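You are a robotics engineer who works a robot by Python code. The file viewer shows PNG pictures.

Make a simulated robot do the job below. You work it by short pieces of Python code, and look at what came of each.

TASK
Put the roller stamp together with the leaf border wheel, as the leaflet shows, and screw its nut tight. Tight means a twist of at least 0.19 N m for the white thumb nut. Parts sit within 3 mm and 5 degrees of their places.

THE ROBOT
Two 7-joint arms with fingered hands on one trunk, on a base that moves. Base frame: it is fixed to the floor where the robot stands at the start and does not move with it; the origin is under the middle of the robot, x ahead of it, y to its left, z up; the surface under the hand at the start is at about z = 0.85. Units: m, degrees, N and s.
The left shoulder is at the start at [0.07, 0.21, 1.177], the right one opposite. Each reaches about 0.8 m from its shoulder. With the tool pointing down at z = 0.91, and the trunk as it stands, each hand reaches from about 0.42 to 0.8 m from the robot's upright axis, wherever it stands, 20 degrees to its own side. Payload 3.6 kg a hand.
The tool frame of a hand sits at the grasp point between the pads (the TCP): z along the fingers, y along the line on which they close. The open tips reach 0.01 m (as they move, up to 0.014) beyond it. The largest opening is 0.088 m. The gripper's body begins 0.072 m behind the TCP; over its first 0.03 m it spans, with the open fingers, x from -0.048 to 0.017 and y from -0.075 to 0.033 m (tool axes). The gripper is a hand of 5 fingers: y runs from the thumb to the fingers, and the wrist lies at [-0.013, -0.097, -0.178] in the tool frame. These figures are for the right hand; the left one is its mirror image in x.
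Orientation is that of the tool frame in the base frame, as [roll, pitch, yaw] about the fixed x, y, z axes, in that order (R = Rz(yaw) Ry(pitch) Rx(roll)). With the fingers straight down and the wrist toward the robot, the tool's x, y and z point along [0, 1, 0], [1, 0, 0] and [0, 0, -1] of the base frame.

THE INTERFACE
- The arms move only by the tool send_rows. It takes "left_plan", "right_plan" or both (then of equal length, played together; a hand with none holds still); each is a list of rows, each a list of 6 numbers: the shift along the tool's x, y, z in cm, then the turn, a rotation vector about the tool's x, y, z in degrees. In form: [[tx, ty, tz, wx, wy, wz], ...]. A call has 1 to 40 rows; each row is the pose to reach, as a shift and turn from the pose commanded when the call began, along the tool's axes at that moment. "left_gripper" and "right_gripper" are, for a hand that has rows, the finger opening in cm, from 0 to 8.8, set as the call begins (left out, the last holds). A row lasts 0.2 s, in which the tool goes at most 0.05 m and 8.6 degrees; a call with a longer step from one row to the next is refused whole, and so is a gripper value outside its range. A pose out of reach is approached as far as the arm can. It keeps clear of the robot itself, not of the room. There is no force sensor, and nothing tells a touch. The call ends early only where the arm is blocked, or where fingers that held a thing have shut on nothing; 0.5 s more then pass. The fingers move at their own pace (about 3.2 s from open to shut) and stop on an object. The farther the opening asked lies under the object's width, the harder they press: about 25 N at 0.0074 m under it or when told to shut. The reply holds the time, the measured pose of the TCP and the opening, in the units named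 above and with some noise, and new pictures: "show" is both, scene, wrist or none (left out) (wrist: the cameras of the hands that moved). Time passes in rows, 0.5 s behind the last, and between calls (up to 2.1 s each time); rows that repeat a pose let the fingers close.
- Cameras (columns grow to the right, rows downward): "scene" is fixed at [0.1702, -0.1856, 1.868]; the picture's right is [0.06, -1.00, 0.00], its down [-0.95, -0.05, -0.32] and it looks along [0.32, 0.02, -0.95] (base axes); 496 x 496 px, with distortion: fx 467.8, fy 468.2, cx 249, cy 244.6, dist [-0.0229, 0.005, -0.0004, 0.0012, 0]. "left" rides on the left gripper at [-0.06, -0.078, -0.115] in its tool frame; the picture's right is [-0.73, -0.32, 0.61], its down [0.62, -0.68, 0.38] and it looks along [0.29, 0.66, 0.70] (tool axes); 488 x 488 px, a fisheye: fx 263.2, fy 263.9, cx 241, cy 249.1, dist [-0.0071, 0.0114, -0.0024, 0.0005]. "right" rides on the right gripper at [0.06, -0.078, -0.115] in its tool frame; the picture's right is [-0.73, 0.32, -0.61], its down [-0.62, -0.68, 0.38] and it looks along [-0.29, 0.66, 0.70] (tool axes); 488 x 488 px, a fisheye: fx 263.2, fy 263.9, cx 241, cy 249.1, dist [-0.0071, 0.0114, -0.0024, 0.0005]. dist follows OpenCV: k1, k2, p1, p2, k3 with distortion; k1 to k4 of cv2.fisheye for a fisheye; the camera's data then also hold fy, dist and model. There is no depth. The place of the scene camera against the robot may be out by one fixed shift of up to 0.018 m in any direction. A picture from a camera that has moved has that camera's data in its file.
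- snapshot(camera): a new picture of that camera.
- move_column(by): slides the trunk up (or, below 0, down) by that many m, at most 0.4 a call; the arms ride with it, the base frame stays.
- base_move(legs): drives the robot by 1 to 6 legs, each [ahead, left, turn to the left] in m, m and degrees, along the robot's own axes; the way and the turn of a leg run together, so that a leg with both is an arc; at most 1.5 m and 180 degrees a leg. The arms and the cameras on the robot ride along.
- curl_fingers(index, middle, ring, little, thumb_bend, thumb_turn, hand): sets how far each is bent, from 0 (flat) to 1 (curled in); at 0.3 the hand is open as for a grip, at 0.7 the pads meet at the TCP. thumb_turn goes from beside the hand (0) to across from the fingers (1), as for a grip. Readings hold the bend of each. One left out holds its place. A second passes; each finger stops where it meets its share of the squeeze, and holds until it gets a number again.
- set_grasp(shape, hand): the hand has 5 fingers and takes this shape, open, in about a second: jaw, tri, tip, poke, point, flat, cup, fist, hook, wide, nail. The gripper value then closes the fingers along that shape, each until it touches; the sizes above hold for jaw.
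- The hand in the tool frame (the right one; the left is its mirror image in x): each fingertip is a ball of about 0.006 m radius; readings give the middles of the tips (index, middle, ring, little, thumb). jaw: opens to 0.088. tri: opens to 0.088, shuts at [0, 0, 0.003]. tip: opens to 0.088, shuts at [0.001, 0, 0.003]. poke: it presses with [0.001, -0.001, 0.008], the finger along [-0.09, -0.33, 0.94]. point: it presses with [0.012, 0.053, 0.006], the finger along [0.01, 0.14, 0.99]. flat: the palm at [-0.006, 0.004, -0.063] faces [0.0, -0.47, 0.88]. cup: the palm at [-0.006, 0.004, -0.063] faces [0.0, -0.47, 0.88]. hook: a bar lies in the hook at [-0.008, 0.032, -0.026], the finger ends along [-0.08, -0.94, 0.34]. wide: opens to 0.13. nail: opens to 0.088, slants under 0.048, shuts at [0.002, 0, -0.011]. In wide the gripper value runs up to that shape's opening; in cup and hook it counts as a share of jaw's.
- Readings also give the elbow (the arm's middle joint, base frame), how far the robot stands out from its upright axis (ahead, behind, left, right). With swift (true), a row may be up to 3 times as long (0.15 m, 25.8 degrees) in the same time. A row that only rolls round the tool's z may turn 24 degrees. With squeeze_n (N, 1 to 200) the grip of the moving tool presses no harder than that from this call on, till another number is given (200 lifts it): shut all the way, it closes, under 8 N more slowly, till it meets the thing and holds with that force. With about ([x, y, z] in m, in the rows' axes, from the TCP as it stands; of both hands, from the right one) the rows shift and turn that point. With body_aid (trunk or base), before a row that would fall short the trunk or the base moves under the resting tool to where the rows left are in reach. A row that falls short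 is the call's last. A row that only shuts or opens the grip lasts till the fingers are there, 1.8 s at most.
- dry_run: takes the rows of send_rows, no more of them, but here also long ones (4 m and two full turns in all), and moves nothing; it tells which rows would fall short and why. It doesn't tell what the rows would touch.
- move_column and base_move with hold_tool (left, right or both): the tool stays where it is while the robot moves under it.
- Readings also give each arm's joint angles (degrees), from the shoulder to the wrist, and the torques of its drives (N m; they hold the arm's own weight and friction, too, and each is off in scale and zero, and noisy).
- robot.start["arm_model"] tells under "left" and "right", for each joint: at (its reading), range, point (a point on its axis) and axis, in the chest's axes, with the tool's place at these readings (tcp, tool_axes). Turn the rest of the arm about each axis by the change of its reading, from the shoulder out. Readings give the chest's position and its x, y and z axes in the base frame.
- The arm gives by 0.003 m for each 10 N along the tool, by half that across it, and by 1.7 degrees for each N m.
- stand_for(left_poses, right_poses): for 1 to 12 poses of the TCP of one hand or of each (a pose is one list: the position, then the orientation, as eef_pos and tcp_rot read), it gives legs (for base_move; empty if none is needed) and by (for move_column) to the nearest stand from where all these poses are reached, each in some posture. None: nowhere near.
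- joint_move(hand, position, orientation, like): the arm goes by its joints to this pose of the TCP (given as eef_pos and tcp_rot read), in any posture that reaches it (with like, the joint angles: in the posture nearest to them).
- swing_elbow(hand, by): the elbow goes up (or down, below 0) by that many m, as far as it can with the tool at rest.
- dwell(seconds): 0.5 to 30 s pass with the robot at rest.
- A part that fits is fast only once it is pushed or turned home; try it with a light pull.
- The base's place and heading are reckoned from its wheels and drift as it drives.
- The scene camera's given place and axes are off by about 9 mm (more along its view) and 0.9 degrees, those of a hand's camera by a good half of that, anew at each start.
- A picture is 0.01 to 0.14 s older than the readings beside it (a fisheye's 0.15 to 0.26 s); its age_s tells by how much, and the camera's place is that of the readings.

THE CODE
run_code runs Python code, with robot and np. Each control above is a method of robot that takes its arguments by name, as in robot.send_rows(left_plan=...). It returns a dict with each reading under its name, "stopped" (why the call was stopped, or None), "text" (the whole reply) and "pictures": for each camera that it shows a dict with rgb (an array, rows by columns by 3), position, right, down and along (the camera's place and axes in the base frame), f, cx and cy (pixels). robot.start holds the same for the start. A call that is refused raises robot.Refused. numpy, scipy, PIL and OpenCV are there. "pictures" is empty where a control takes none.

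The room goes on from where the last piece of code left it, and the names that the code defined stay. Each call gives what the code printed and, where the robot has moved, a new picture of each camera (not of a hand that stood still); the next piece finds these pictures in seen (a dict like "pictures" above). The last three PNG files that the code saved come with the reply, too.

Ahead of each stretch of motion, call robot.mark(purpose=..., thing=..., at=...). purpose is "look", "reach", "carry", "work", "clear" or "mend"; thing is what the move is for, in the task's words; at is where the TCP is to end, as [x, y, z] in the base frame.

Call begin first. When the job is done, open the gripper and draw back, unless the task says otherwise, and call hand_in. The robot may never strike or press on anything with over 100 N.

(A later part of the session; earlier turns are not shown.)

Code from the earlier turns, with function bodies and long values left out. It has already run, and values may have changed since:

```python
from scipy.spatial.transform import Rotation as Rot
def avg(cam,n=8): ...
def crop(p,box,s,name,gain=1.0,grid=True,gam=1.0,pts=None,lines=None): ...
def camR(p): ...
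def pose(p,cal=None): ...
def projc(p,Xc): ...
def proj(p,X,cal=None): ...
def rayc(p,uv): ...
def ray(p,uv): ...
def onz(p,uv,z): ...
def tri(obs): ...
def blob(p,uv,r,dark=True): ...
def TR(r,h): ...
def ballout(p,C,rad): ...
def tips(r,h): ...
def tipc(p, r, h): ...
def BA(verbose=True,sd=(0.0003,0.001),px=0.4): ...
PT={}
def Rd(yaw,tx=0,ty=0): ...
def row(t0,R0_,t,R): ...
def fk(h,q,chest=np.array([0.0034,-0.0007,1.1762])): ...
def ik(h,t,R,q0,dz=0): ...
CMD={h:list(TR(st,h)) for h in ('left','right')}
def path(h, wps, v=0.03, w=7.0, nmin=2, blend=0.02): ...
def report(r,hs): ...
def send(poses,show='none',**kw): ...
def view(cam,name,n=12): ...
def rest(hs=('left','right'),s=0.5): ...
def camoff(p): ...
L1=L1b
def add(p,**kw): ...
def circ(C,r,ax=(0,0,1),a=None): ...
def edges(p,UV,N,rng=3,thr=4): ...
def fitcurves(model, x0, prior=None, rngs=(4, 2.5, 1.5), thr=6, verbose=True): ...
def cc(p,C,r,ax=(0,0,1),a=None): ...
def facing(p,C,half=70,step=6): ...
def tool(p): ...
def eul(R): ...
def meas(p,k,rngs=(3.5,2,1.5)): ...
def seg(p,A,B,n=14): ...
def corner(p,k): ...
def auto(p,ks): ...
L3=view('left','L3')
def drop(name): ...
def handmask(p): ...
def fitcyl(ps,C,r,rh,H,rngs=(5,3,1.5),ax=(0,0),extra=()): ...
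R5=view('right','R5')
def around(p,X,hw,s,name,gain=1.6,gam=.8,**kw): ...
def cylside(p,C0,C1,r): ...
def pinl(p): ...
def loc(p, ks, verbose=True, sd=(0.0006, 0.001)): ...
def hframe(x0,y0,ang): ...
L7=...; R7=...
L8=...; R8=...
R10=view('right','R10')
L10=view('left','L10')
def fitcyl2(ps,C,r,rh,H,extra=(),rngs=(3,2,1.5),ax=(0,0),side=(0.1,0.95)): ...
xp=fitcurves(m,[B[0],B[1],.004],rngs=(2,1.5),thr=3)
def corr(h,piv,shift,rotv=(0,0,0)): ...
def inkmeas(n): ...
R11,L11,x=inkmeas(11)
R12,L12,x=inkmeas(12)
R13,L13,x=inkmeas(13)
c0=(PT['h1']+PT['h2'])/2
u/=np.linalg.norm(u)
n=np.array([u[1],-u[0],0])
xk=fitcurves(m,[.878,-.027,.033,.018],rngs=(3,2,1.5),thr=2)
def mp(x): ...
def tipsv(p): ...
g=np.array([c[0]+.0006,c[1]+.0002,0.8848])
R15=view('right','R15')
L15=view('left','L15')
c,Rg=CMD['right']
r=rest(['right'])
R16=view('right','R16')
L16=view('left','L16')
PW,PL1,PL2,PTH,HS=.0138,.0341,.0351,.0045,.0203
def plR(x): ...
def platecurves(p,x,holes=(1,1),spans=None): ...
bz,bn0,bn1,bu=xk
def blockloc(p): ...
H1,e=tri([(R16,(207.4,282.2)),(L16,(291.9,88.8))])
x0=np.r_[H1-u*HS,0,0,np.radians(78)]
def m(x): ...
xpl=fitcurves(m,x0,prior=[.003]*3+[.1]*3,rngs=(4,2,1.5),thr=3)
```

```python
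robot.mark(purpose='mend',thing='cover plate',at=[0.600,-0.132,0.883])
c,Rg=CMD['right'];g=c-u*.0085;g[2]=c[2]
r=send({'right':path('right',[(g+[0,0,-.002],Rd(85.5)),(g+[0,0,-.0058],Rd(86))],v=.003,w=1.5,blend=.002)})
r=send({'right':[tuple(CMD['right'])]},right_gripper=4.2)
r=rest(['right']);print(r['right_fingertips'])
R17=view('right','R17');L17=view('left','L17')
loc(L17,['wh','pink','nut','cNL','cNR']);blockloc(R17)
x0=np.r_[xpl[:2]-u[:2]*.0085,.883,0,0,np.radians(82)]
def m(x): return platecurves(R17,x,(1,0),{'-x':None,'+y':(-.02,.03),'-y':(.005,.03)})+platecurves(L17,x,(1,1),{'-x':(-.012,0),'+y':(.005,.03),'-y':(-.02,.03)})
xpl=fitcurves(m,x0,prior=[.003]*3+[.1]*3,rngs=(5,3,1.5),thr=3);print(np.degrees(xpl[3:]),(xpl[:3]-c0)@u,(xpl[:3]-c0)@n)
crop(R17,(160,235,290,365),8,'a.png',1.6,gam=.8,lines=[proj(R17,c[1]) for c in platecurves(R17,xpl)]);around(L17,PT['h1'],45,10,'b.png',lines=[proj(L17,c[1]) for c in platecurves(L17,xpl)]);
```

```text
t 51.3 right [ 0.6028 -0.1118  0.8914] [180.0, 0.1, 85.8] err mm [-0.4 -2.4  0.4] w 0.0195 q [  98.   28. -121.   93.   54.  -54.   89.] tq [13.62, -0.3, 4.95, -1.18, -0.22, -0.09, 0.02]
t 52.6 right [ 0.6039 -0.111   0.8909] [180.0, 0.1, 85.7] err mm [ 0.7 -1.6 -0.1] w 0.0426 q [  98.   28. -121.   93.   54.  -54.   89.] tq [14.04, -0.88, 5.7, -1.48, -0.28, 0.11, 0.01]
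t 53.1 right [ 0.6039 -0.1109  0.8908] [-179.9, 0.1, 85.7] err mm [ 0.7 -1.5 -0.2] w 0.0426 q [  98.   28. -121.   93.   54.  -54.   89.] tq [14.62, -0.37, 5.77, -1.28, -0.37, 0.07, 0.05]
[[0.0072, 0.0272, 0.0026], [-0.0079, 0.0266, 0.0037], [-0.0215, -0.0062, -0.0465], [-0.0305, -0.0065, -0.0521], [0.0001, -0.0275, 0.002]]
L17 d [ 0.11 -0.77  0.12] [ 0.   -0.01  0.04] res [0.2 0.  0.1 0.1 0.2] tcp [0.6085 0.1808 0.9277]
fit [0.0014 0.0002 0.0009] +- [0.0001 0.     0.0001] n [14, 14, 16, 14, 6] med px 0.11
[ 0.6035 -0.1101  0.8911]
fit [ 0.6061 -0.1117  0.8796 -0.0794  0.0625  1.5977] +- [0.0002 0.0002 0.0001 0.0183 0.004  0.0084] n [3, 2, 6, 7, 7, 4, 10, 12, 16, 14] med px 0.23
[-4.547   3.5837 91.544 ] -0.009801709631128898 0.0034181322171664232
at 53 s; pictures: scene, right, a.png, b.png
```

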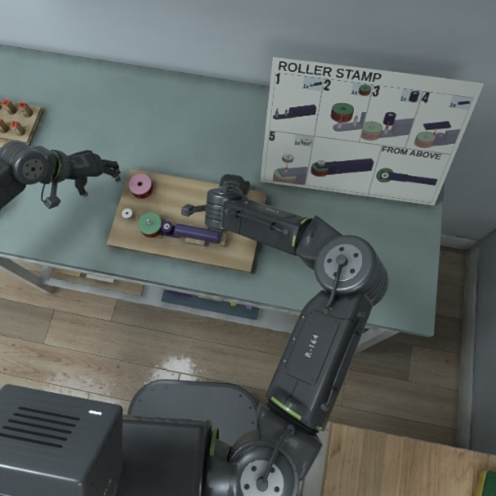

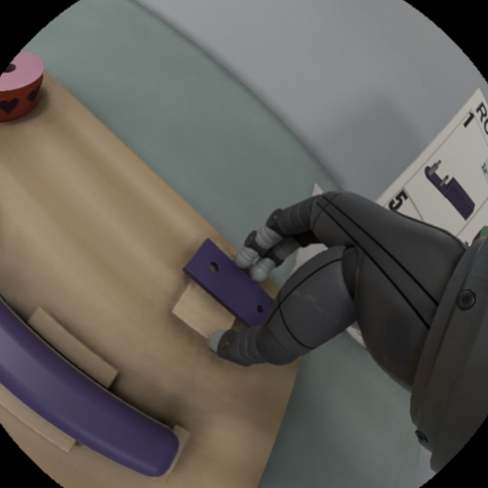

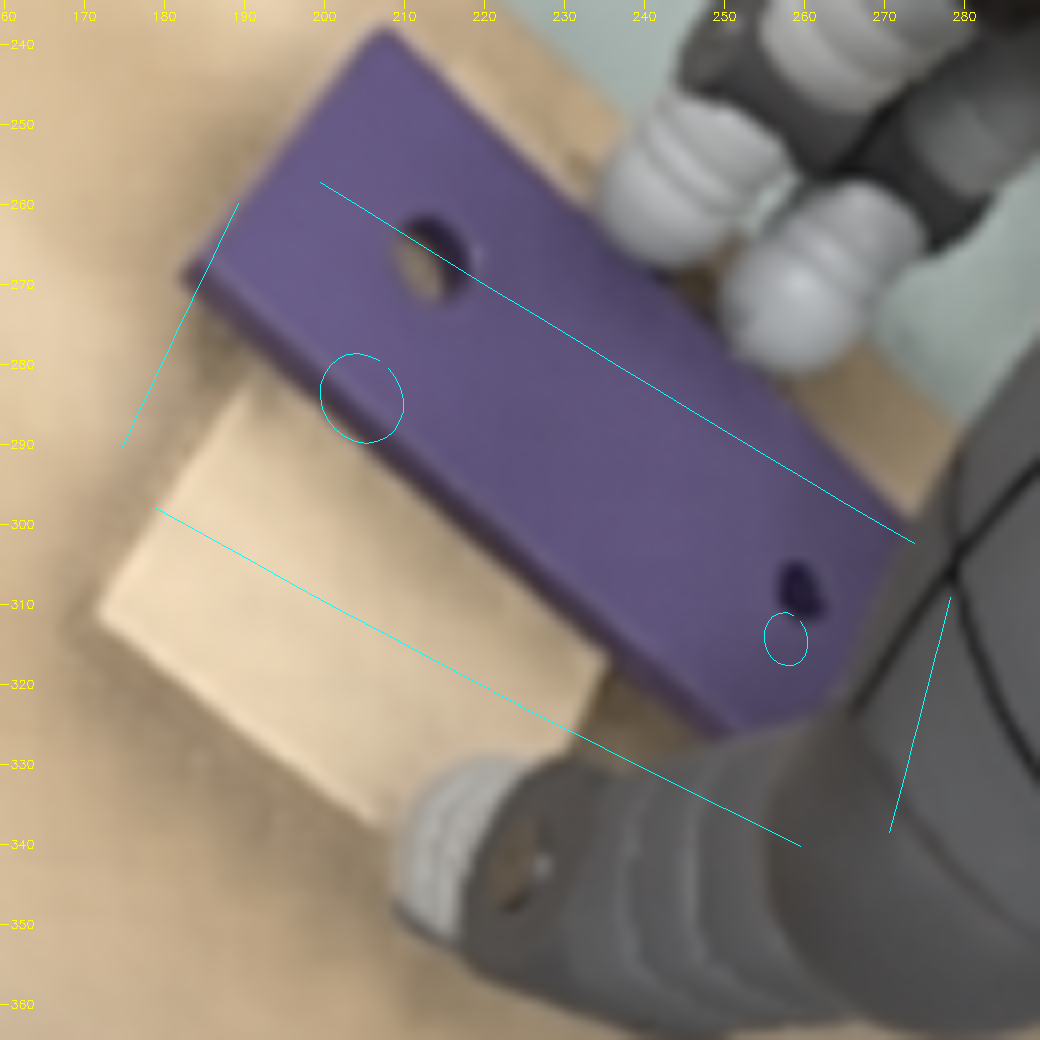

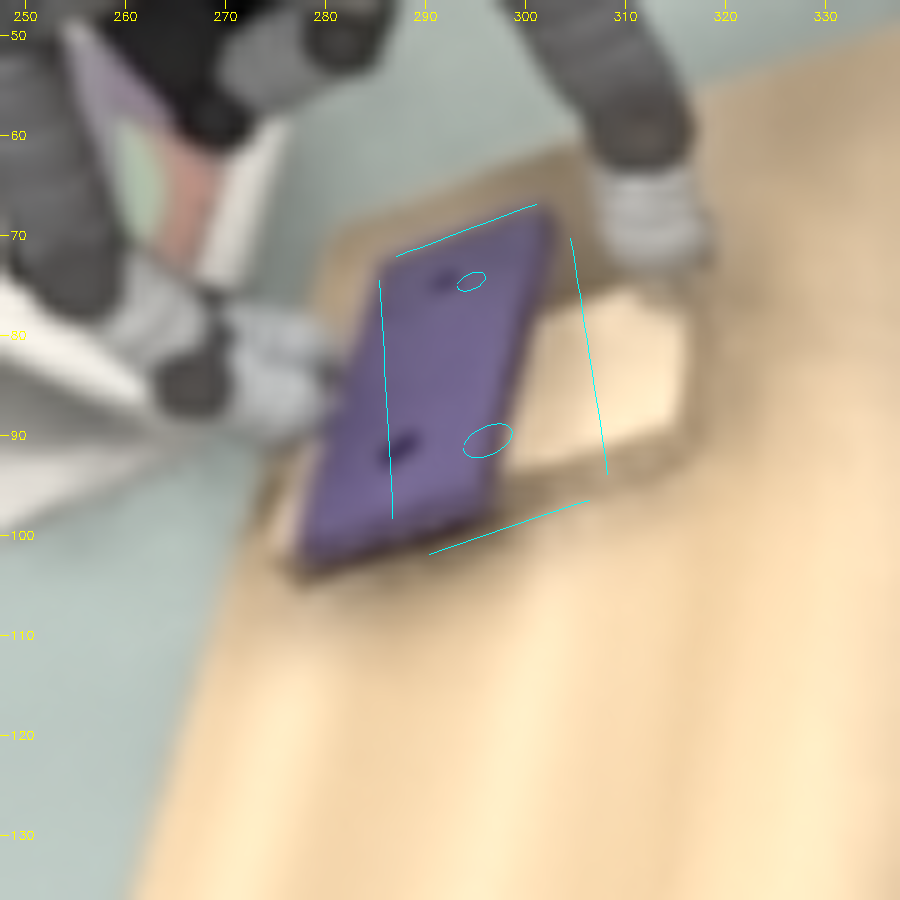

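```python
H1,e=tri([(R17,(213.4,267)),(L17,(287.3,91.2))]);H2,e2=tri([(R17,(259.7,308.4)),(L17,(292.4,74.6))]);print(H1,e,H2,e2)
d=H1-H2;x0=np.r_[(H1+H2)/2,0,0,np.arctan2(d[1],d[0])]
xpl=fitcurves(m,x0,prior=[.003]*3+[.1]*3,rngs=(3,2,1.5),thr=3);print(np.degrees(xpl[3:]),(xpl[:3]-c0)@u,(xpl[:3]-c0)@n)
E=onz(R17,[(235.3,317),(230.5,327)],bz);print('block right edge u',(E-c0)@u)
crop(R17,(160,225,290,365),8,'a.png',1.6,gam=.8,lines=[proj(R17,c[1]) for c in platecurves(R17,xpl)]);
print(tipsv(R17))
```

```text
[ 0.6159 -0.0903  0.8834] [[-0.0, 0.0], [-0.0, -0.0]] [ 0.6092 -0.1302  0.8835] [[-0.4, 0.5], [-0.3, -0.0]]
fit [ 0.6133 -0.1109  0.8825 -0.0028 -0.0014  1.4059] +- [0.0001 0.0001 0.0001 0.0061 0.0034 0.0038] n [16, 15, 12, 24, 16, 12, 0, 12, 24, 12] med px 0.11
[-0.1627 -0.0794 80.5506] -0.008090045611275045 0.01044526120476064
block right edge u [-0.0177 -0.0176]
[[ 0.6311 -0.105   0.8884]
 [ 0.6294 -0.12    0.8873]
 [ 0.5958 -0.131   0.9376]
 [ 0.5949 -0.1399  0.9433]
 [ 0.576  -0.108   0.8891]]
at 53 s; pictures: a.png
```

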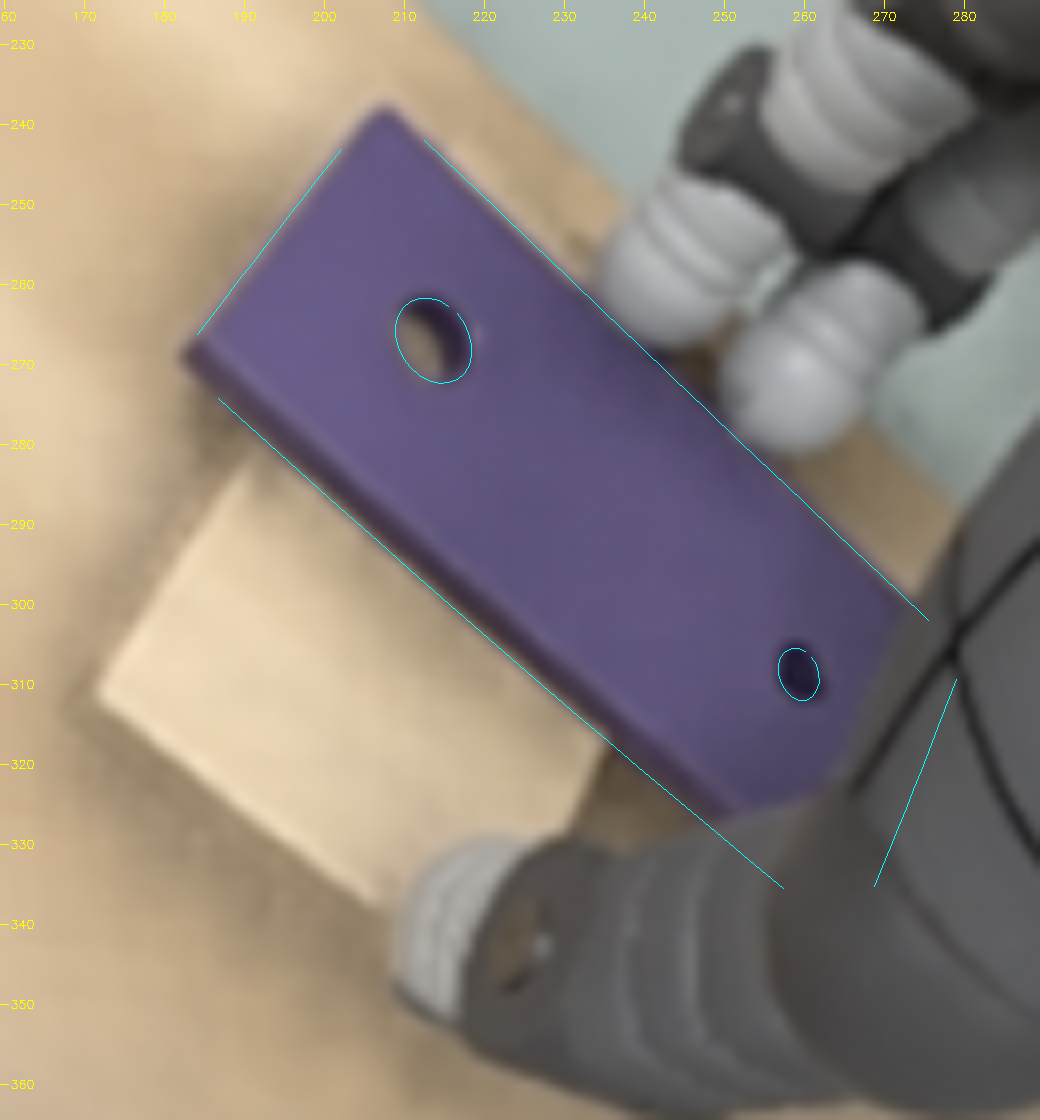

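```python
Pc=np.array([.6131,-.1107,.8828]);ya=80.6;ux=np.array([np.cos(np.radians(ya)),np.sin(np.radians(ya)),0])
G=Pc-ux*.0232;print(G)
robot.mark(purpose='mend',thing='cover plate',at=[float(v) for v in G])
c,Rg=CMD['right'];g=G+[.0002,.0006,-.0008]
r=send({'right':path('right',[(c+[.008,-.002,.003],Rd(84)),([g[0],g[1],.893],Rd(ya)),(g,Rd(ya))],v=.006,w=3,blend=.002)},right_gripper=3.8)
r=rest(['right']);print(r['right_fingertips'])
R18=view('right','R18');L18=view('left','L18');loc(L18,['wh','pink','nut','cNL','cNR'])
def blockloc(p,pink=True):
    Z=np.array([c0[0],c0[1],bz])
    def m(x): return [seg(p,Z-x+n*bn0+u*.015,Z-x+n*bn0-u*.01),seg(p,Z-x+u*bu-n*.01,Z-x+u*bu-n*.025),cc(p,PT['pink']-x,.0262,a=np.arange(200,360,8)),seg(p,PT['cFL']*.7+PT['cFR']*.3-x,PT['cFL']*.5+PT['cFR']*.5-x),seg(p,PT['cNR']*.6+PT['cFR']*.4-x,PT['cNR']*.85+PT['cFR']*.15-x)]
    p['d']=np.zeros(6);x=fitcurves(m,[0,0,0],prior=[.001]*3,rngs=(4,2,1.5),thr=2);p['d']=np.r_[x,0,0,0];print(tool(p)[0])
blockloc(R18)
def m(x): return platecurves(R18,x,(1,1),{'-x':None,'+y':(-.005,.03),'-y':(-.01,.03)})+platecurves(L18,x,(1,0),{'-x':None,'+y':(-.005,.03),'-y':(-.005,.03)})
xpl=fitcurves(m,xpl,prior=[.003]*3+[.1]*3,rngs=(3,2,1.5),thr=3);print(np.degrees(xpl[3:]))
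print('tips in plate frame',(tipsv(R18)-xpl[:3])@plR(xpl))
crop(R18,(160,215,300,355),8,'a.png',1.6,gam=.8,lines=[proj(R18,c[1]) for c in platecurves(R18,xpl)]+[ballout(R18,c,.006) for c in tipsv(R18)]);around(L18,PT['h1'],45,10,'b.png');
```

```text
[ 0.6093 -0.1336  0.8828]
t 55.6 right [ 0.6101 -0.1332  0.8815] [179.9, -0.1, 80.6] err mm [ 0.6 -0.2 -0.5] w 0.0393 q [  98.   28. -122.   91.   53.  -55.   92.] tq [14.44, -0.8, 5.67, -1.17, -0.4, 0.06, 0.05]
t 56.1 right [ 0.6101 -0.1332  0.8814] [179.9, -0.1, 80.6] err mm [ 0.6 -0.2 -0.6] w 0.0393 q [  98.   28. -122.   91.   53.  -55.   92.] tq [14.76, -0.41, 5.68, -1.29, -0.38, 0.04, 0.05]
[[0.0072, 0.0251, 0.0034], [-0.0072, 0.0244, 0.003], [-0.0209, -0.0054, -0.0463], [-0.031, -0.0071, -0.0512], [-0.0004, -0.026, 0.0011]]
L18 d [-0.65 -1.38  0.03] [ 0.03 -0.01 -0.01] res [0.1 0.1 0.  0.1 0.6] tcp [0.6085 0.1808 0.9275]
fit [-0.0003 -0.0003  0.0006] +- [0.0001 0.0001 0.0001] n [14, 14, 0, 14, 5] med px 0.10
[ 0.6098 -0.1326  0.881 ]
fit [ 0.613  -0.1109  0.8828 -0.0021  0.0015  1.4094] +- [0.0002 0.0001 0.0002 0.0057 0.0087 0.0063] n [16, 15, 12, 24, 18, 16, 15, 0, 24] med px 0.13
[-0.1186  0.0884 80.7553]
tips in plate frame [[-0.0148 -0.0254 -0.0052]
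 [-0.0292 -0.0246 -0.0048]
 [-0.0429  0.0051  0.0445]
 [-0.053   0.0068  0.0494]
 [-0.0223  0.0257 -0.0028]]
at 56 s; pictures: scene, right, a.png, b.png
```

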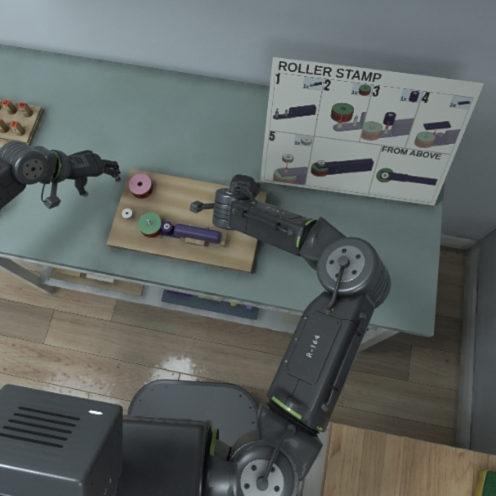

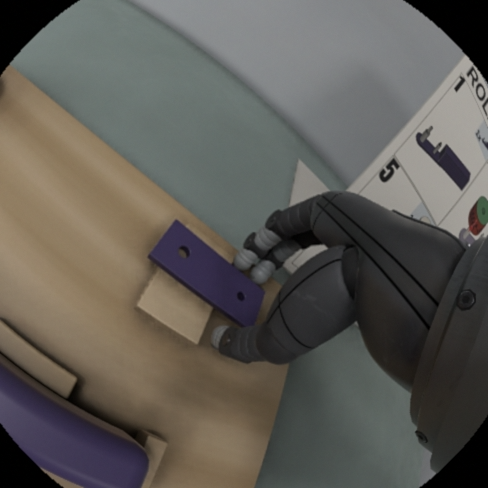

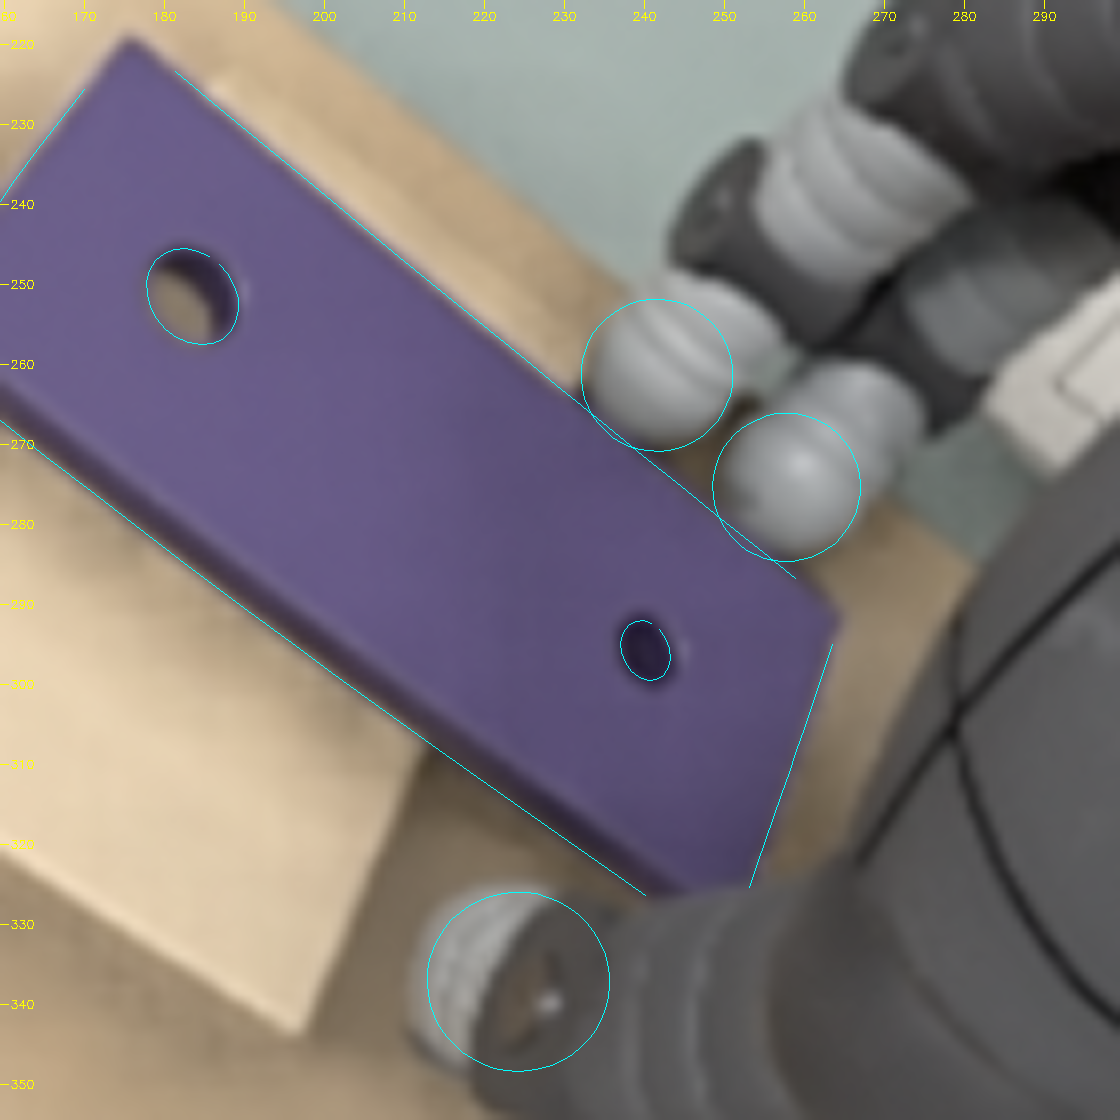

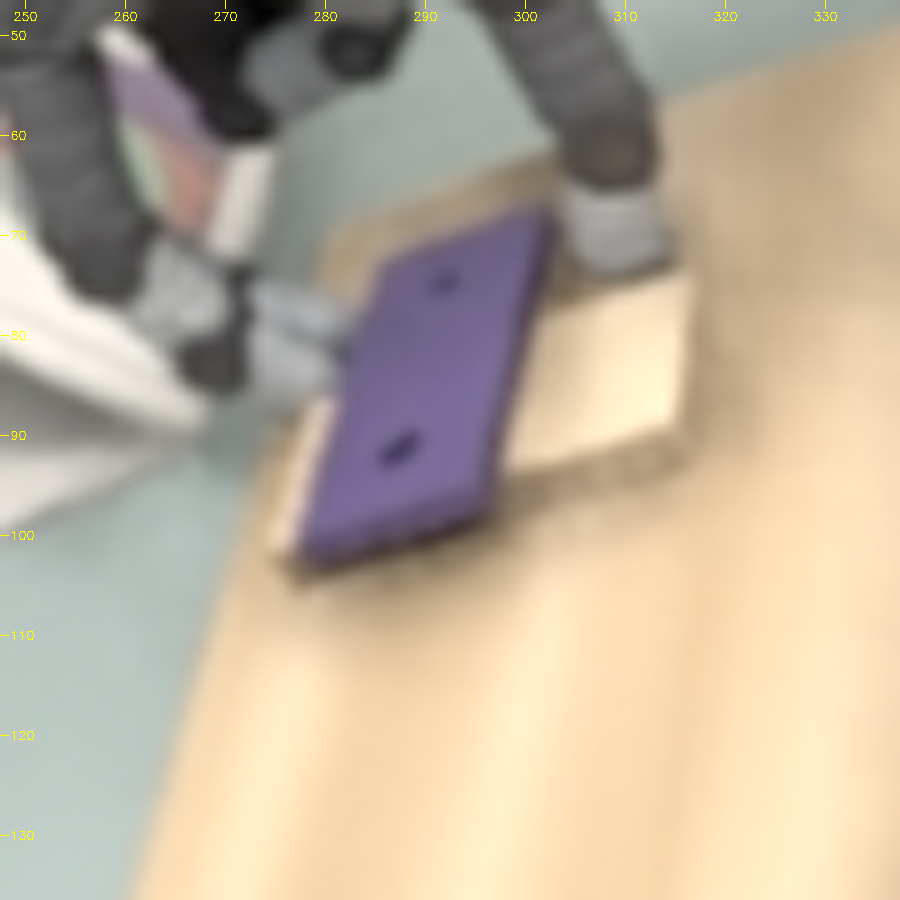

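```python
c,Rg=CMD['right'];g=c-ux*.0007+[0,0,.0018]
r=send({'right':[(g,Rg)]*5},right_gripper=1.7,squeeze_n=7)
r=rest(['right'],1.0);print(r['right_fingertips'])
R19=view('right','R19');L19=view('left','L19');loc(L19,['wh','pink','nut','cNL','cNR']);blockloc(R19)
def m(x): return platecurves(R19,x,(1,1),{'-x':(-.012,0),'+y':(-.005,.03),'-y':(-.005,.03)})+platecurves(L19,x,(1,0),{'-x':None,'+y':(-.005,.03),'-y':(-.005,.03)})
xpl=fitcurves(m,xpl,prior=[.003]*3+[.1]*3,rngs=(5,3,1.5),thr=3);print(np.degrees(xpl[3:]))
print('tips in plate frame',(tipsv(R19)-xpl[:3])@plR(xpl))
crop(R19,(140,205,300,355),7,'a.png',1.6,gam=.8,lines=[proj(R19,c[1]) for c in platecurves(R19,xpl)]);around(L19,PT['h1'],45,10,'b.png');
```

```text
t 57.7 right [ 0.6095 -0.1332  0.8832] [179.9, -0.1, 80.7] err mm [ 0.1  0.5 -0.6] w 0.0253 q [  98.   29. -122.   91.   54.  -55.   92.] tq [14.81, -0.63, 5.73, -1.21, -0.38, 0.04, 0.06]
t 58.7 right [ 0.6095 -0.1332  0.8832] [179.9, -0.1, 80.7] err mm [ 0.1  0.5 -0.6] w 0.0252 q [  98.   29. -122.   91.   54.  -55.   92.] tq [14.74, -0.47, 5.62, -1.24, -0.38, 0.04, 0.06]
[[0.0068, 0.0184, 0.0024], [-0.0069, 0.0173, 0.0031], [-0.0215, -0.0058, -0.0549], [-0.0317, -0.0053, -0.0585], [0.0, -0.0182, 0.0016]]
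L19 d [-0.66 -1.37  0.03] [ 0.03 -0.01 -0.01] res [0.1 0.1 0.  0.1 0.6] tcp [0.6085 0.1808 0.9275]
fit [ 0.0004 -0.0003 -0.0004] +- [0.0001 0.0001 0.0002] n [14, 14, 0, 14, 6] med px 0.10
[ 0.6099 -0.1331  0.884 ]
fit [ 0.6133 -0.1105  0.8833 -0.0095  0.0132  1.403 ] +- [0.0001 0.0001 0.0001 0.0056 0.0031 0.003 ] n [16, 16, 12, 12, 24, 18, 16, 13, 0, 24] med px 0.13
[-0.5421  0.7537 80.3841]
tips in plate frame [[-0.0159 -0.0187 -0.0021]
 [-0.0296 -0.0177 -0.0029]
 [-0.045   0.0047  0.0551]
 [-0.0552  0.0041  0.0586]
 [-0.023   0.0178 -0.001 ]]
at 59 s; pictures: scene, right, a.png, b.png
```

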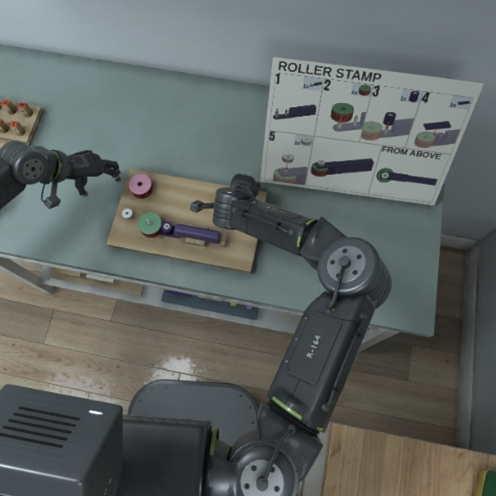

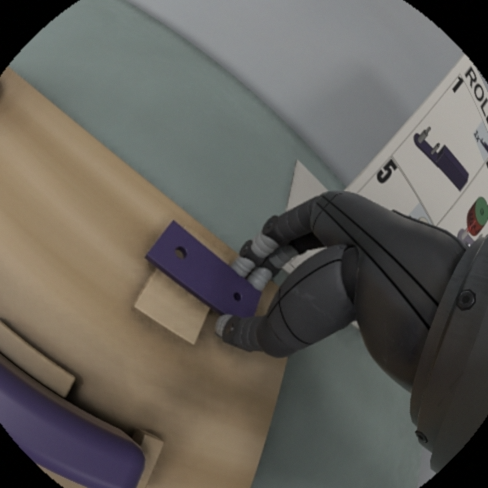

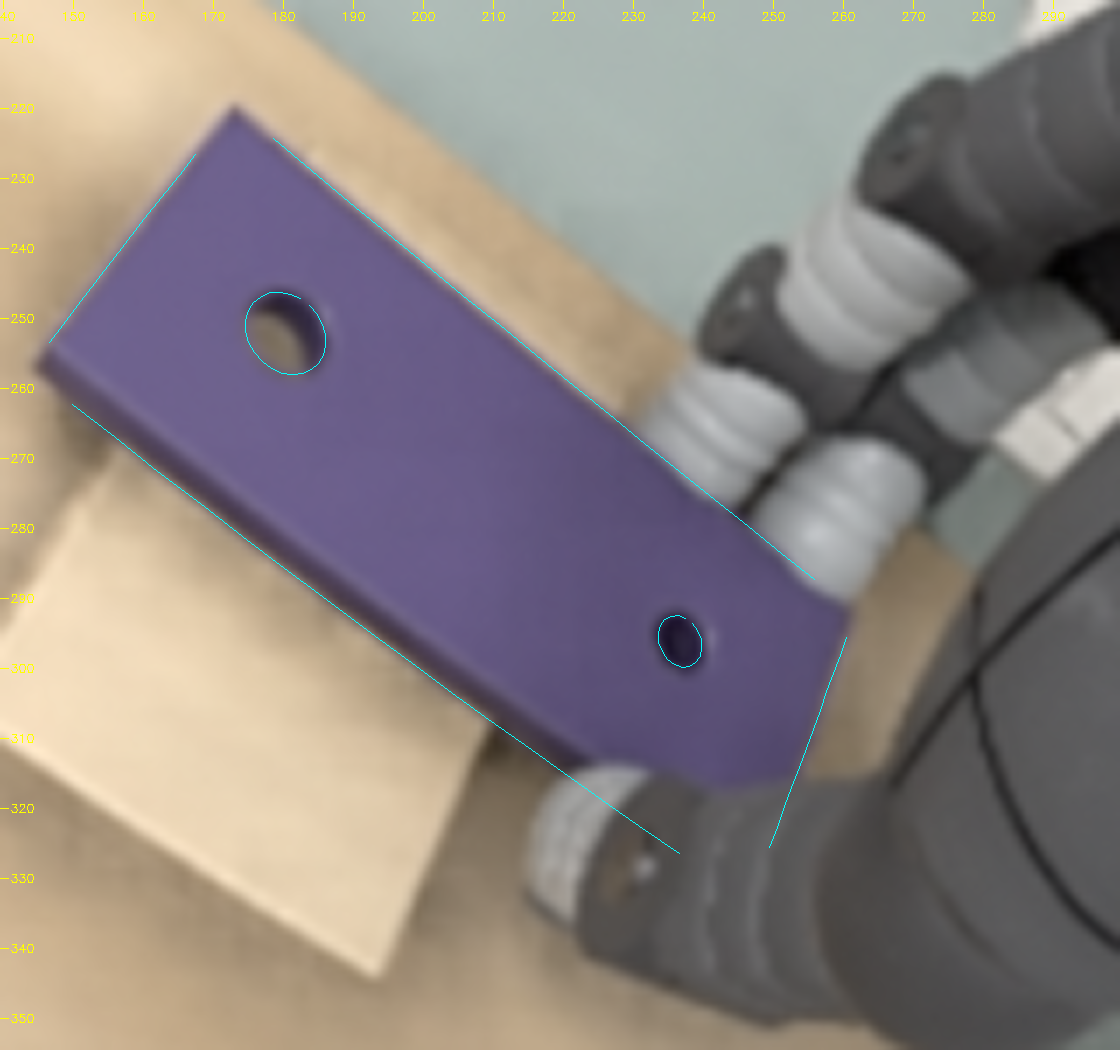

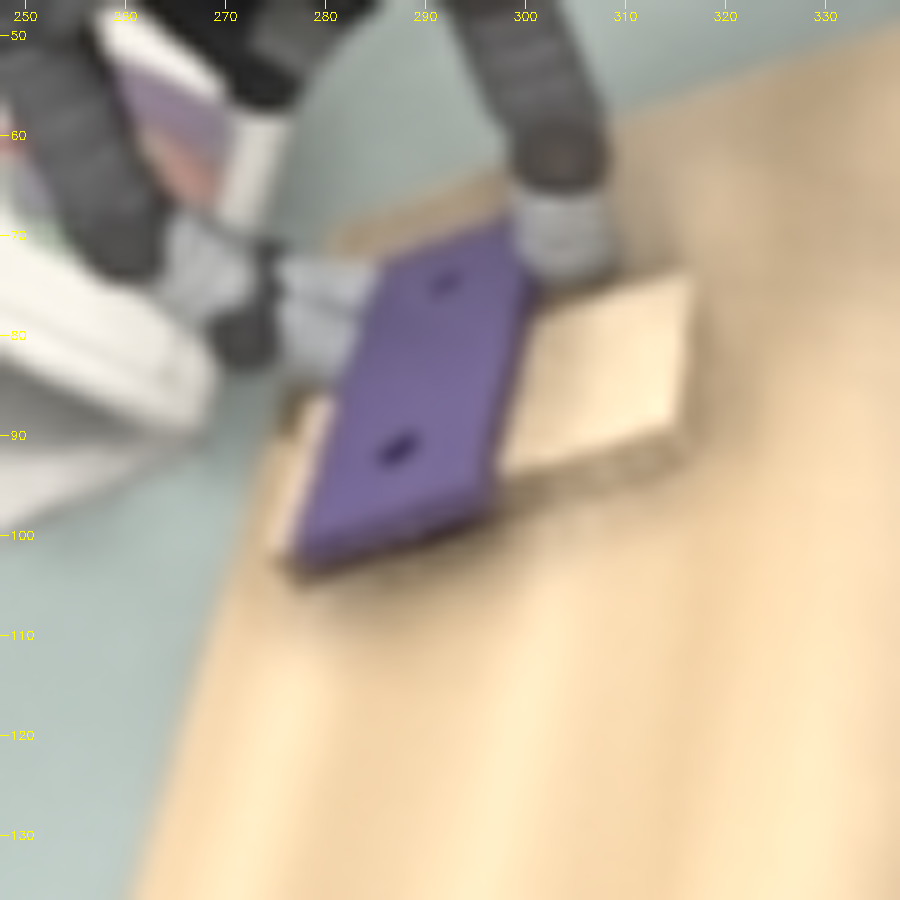

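```python
t,R=tool(R19);Pt=R.T@(xpl[:3]-t);PRt=R.T@plR(xpl)
def predpl(p):
    t,R=tool(p);return np.r_[t+R@Pt,Rot.from_matrix(R@PRt).as_euler('xyz')]
robot.mark(purpose='carry',thing='cover plate',at=[0.528,0.022,0.906])
c,Rg=CMD['right']
r=send({'right':[(c+[0,0,z],Rg) for z in (.002,.006,.011,.014)]})
r=rest(['right']);print(r['right_fingertips'])
R20=view('right','R20');L20=view('left','L20');loc(L20,['wh','pink','nut','cNL','cNR']);blockloc(R20)
def m(x): return platecurves(R20,x,(1,1),{'-x':(-.012,0),'+y':(-.005,.03),'-y':(-.005,.03)})+platecurves(L20,x,(1,1),{'-x':None,'+y':(-.005,.03),'-y':(-.005,.03)})
xpl=fitcurves(m,predpl(R20),prior=[.003]*3+[.1]*3,rngs=(5,3,1.5),thr=3);print(np.degrees(xpl[3:]))
print('tips in plate frame',(tipsv(R20)-xpl[:3])@plR(xpl))
crop(R20,(140,205,300,355),7,'a.png',1.6,gam=.8,lines=[proj(R20,c[1]) for c in platecurves(R20,xpl)]);around(L20,PT['h1'],45,10,'b.png',lines=[proj(L20,c[1]) for c in platecurves(L20,xpl)]);
```

```text
t 59.8 right [ 0.6098 -0.1347  0.8988] [179.9, 0.0, 80.6] err mm [ 0.4 -1.   1. ] w 0.0252 q [  99.   29. -122.   92.   55.  -56.   91.] tq [15.15, -0.92, 5.96, -1.56, -0.33, 0.02, 0.04]
t 60.3 right [ 0.6098 -0.1346  0.8989] [179.9, 0.0, 80.6] err mm [ 0.4 -0.9  1.1] w 0.0252 q [  99.   29. -122.   92.   55.  -56.   91.] tq [14.46, -0.78, 5.7, -1.4, -0.39, 0.04, 0.06]
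[[0.0068, 0.0184, 0.0024], [-0.0069, 0.0173, 0.0031], [-0.0209, -0.0035, -0.0548], [-0.0305, -0.0036, -0.0584], [0.0, -0.0182, 0.0016]]
L20 d [-0.62 -1.4  -0.  ] [ 0.03 -0.01 -0.01] res [0.1 0.1 0.1 0.1 0.6] tcp [0.6085 0.1808 0.9275]
fit [ 0.0006  0.0002 -0.0004] +- [0.0001 0.0001 0.0001] n [14, 14, 0, 14, 7] med px 0.11
[ 0.6105 -0.1332  0.8983]
fit [ 0.6137 -0.1104  0.8976 -0.0064  0.0265  1.4035] +- [0.0001 0.0001 0.0001 0.0053 0.0025 0.0026] n [16, 16, 12, 12, 24, 18, 5, 14, 5, 24, 12] med px 0.12
[-0.3682  1.5189 80.4172]
tips in plate frame [[-0.016  -0.019  -0.0023]
 [-0.0297 -0.0179 -0.0034]
 [-0.0453  0.0024  0.0543]
 [-0.055   0.0024  0.0577]
 [-0.023   0.0176 -0.0014]]
at 60 s; pictures: scene, right, a.png, b.png
```

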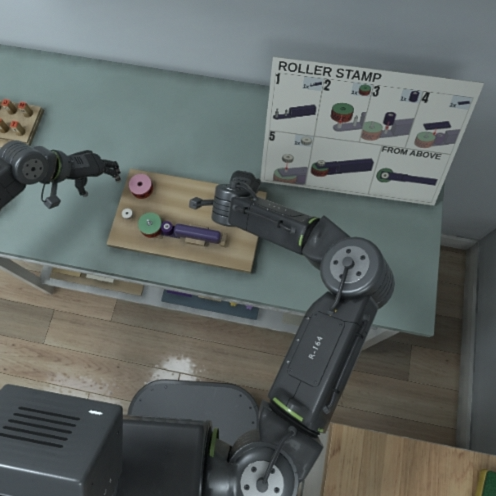

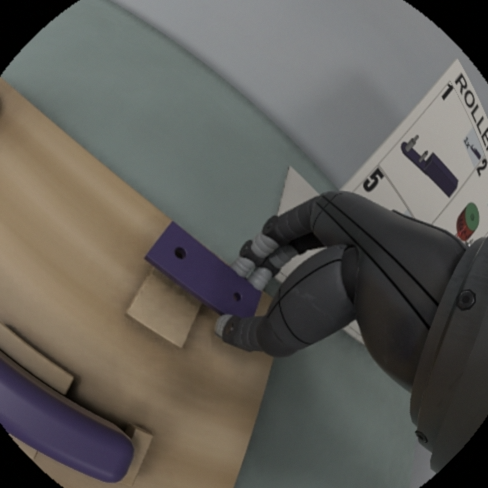

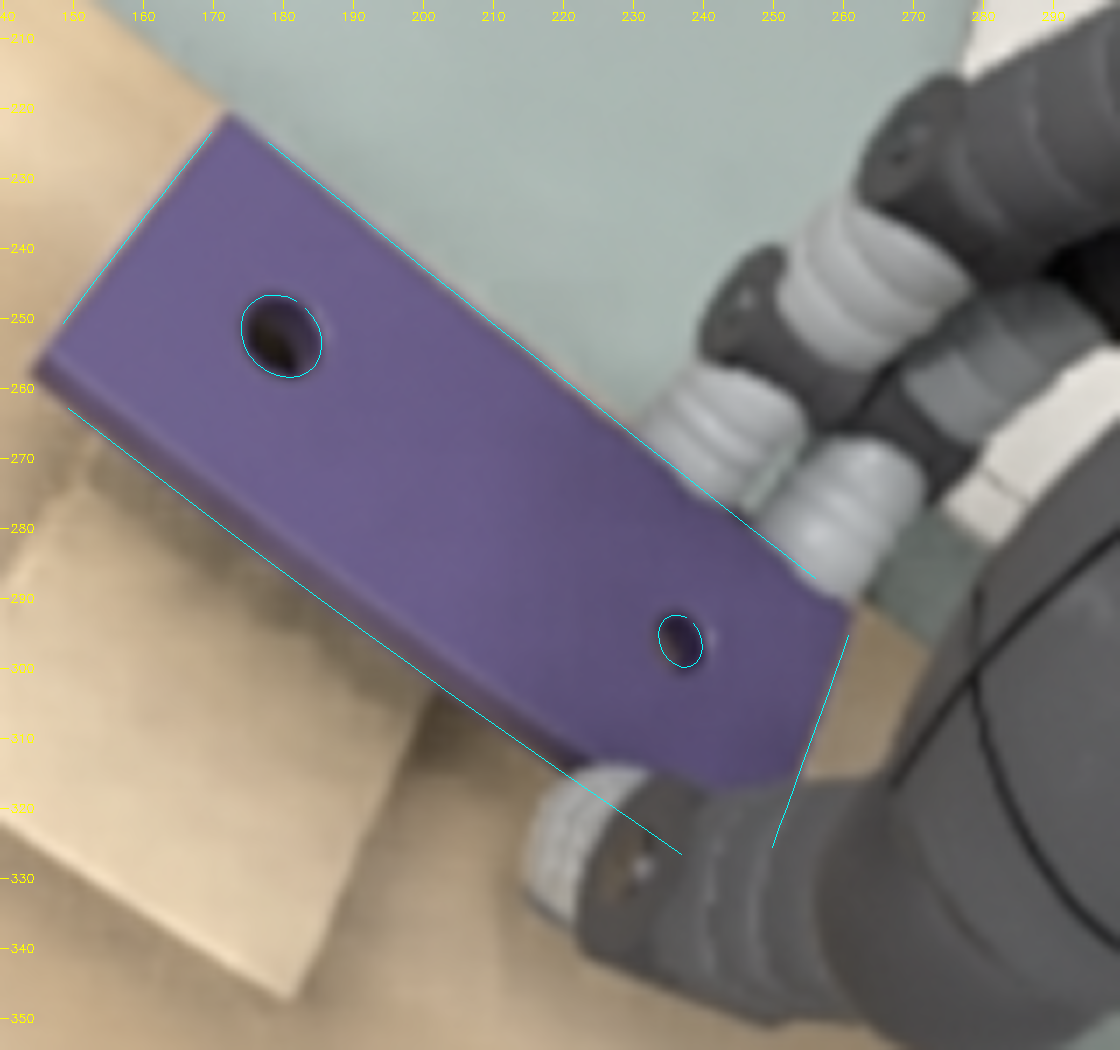

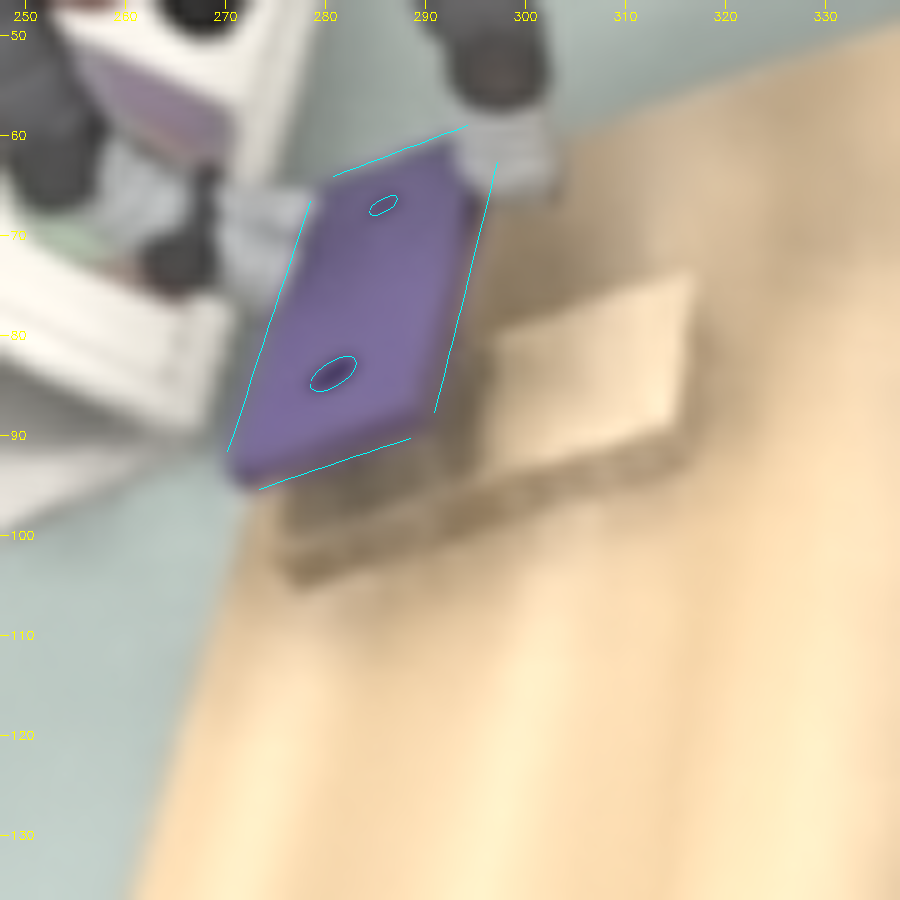

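```python
xpl[4]=np.radians(1.1)
t,R=tool(R20);Pt=R.T@(xpl[:3]-t);PRt=R.T@plR(xpl)
def mpin(x): return sum([cylside(p,[x[0],x[1],a],[x[0],x[1],b],x[2]) for p,a,b in ((L7,.884,.897),(L10,.890,.897),(L8,.890,.897),(R7,.88,.897),(R8,.88,.897),(R5,.88,.897))],[])+[cc(L1,[x[0],x[1],.8998],x[2]),cc(L3,[x[0],x[1],.8998],x[2])]
xp=fitcurves(mpin,xp,rngs=(2,1.5),thr=3)
for p in (R11,R12,R13): loc(p,['wh','pink','nut','cNL'],False)
def mst(x): return sum([cylside(p,[x[0],x[1],.907],[x[0],x[1],.915],x[2]) for p in (L7,L8,L10,R10,R11,R12,R13,R7,R8)],[])
xs=fitcurves(mst,[*PT['wh'][:2],.003],rngs=(2,1.5),thr=3);print(PT['wh'],PT['axtip'],PT['axsh'])
AX=(xs[:2]+PT['wh'][:2])/2;PN=xp[:2];d=AX-PN;yawP=np.arctan2(d[1],d[0]);print(AX,PN,np.linalg.norm(d),np.degrees(yawP))
def toolfor(z):
    Rp=Rot.from_euler('z',yawP).as_matrix();R=Rp@PRt.T;C=np.r_[(AX+PN)/2,z];return C-R@Pt,R
g,Rg=toolfor(.9265);print(g,eul(Rg));g=g+[-.0004,-.0003,-.0003]
c,R_=CMD['right']
pr=path('right',[([c[0]-.003,c[1]+.005,.930],R_),(g+[.003,-.006,.012],Rg),(g,Rg)],v=.02,blend=.012)
pr=pr[:-1]+[(g+[0,0,.001],Rg),(g,Rg)]
r=send({'right':pr});r=rest()
def plmeas(n,holes=(1,1),ksR=('pink','nut','cNL','cNR'),ksL=('pink','nut','cNL'),xin=None):
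    global xpl
    Rv=view('right','R%d'%n);Lv=view('left','L%d'%n)
    loc(Rv,list(ksR));loc(Lv,list(ksL))
    def m(x): return platecurves(Rv,x,holes,{'-x':(-.012,0),'+y':(-.005,.03),'-y':(-.005,.03)})+platecurves(Lv,x,holes,{'-x':None,'+y':(-.005,.03),'-y':(-.005,.03)})
    xpl=fitcurves(m,predpl(Rv) if xin is None else xin,prior=[.003]*3+[.1]*3,rngs=(4,2.5,1.5),thr=3);R=plR(xpl)
    h1=xpl[:3]+R@[HS,0,-PTH];h2=xpl[:3]+R@[-HS,0,-PTH]
    print('rot',np.degrees(xpl[3:]),'h1',h1,'err',np.round((h1[:2]-AX)*1e3,2),'h2',h2,'err',np.round((h2[:2]-PN)*1e3,2))
    t,R=tool(Rv);print('in tool',R.T@(xpl[:3]-t)-Pt)
    crop(Rv,(120,190,300,355),6.5,'a.png',1.6,gam=.8,lines=[proj(Rv,c[1]) for c in platecurves(Rv,xpl)]+[proj(Rv,circ(PT['wh'],.0262))]);
    around(Lv,np.r_[(AX+PN)/2,.905],55,10,'b.png',lines=[proj(Lv,c[1]) for c in platecurves(Lv,xpl)]+[proj(Lv,circ(PT['wh'],.0262))]);
    return Rv,Lv
R21,L21=plmeas(21,ksR=('pink','nut','cNL','wh'),ksL=('pink','nut','cNL','wh'))
```

```text
fit [0.5284 0.0249 0.0041] +- [0. 0. 0.] n [4, 9, 10, 10, 10, 9, 9, 10, 1, 10, 10, 10, 44, 45] med px 0.20
fit [0.5327 0.0648 0.0027] +- [0.0001 0.     0.    ] n [10, 10, 2, 0, 1, 1, 2, 9, 1, 10, 3, 10, 9, 10, 0, 9, 10, 8] med px 0.26
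[0.5334 0.0651 0.8998] [0.5332 0.0651 0.9172] [0.5334 0.065  0.9004]
[0.533 0.065] [0.5284 0.0249] 0.04029291927220123 83.43020799586226
[0.5287 0.0221 0.9267] [-179.58   -1.07   83.67]
t 63.7 right [0.5272 0.0225 0.9273] [-179.5, -1.2, 83.6] err mm [-1.1  0.7  0.9] w 0.0252 q [ 101.   12. -116.  100.   58.  -70.  107.] tq [13.48, 0.53, 5.61, -1.01, -0.51, 0.01, 0.1]
t 64.2 left [0.6088 0.1816 0.928 ] [-180.0, -0.1, 34.8] err mm [-1.2  1.6 -0. ] w 0.0654 q [ 83.  45. -92.  79. 103. -48. -28.] tq [20.28, 0.89, 5.49, -0.66, 0.21, 0.7, -0.04]
t 64.2 right [0.5272 0.0223 0.9271] [-179.5, -1.2, 83.6] err mm [-1.1  0.5  0.7] w 0.0252 q [ 101.   12. -116.  100.   58.  -70.  107.] tq [13.96, 0.86, 5.77, -1.28, -0.44, -0.1, 0.04]
R21 d [-0.68  0.37 -0.3 ] [-0.    0.04  0.03] res [0.2 0.1 0.2 0.4] tcp [0.5276 0.0221 0.9268]
L21 d [-0.14 -0.66 -0.  ] [-0.01  0.01  0.  ] res [0.1 0.1 0.  0.2] tcp [0.6085 0.1813 0.9275]
fit [ 0.5296  0.045   0.9264 -0.0033  0.0052  1.4513] +- [0.0001 0.     0.0001 0.0055 0.0021 0.0023] n [15, 16, 12, 12, 24, 18, 16, 16, 12, 24, 18] med px 0.19
rot [-0.1866  0.3007 83.1541] h1 [0.5321 0.0651 0.9218] err [-0.98  0.12] h2 [0.5272 0.0248 0.922 ] err [-1.21 -0.17]
in tool [-0.      0.      0.0002]
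at 64 s; pictures: scene, right, a.png, b.png
```

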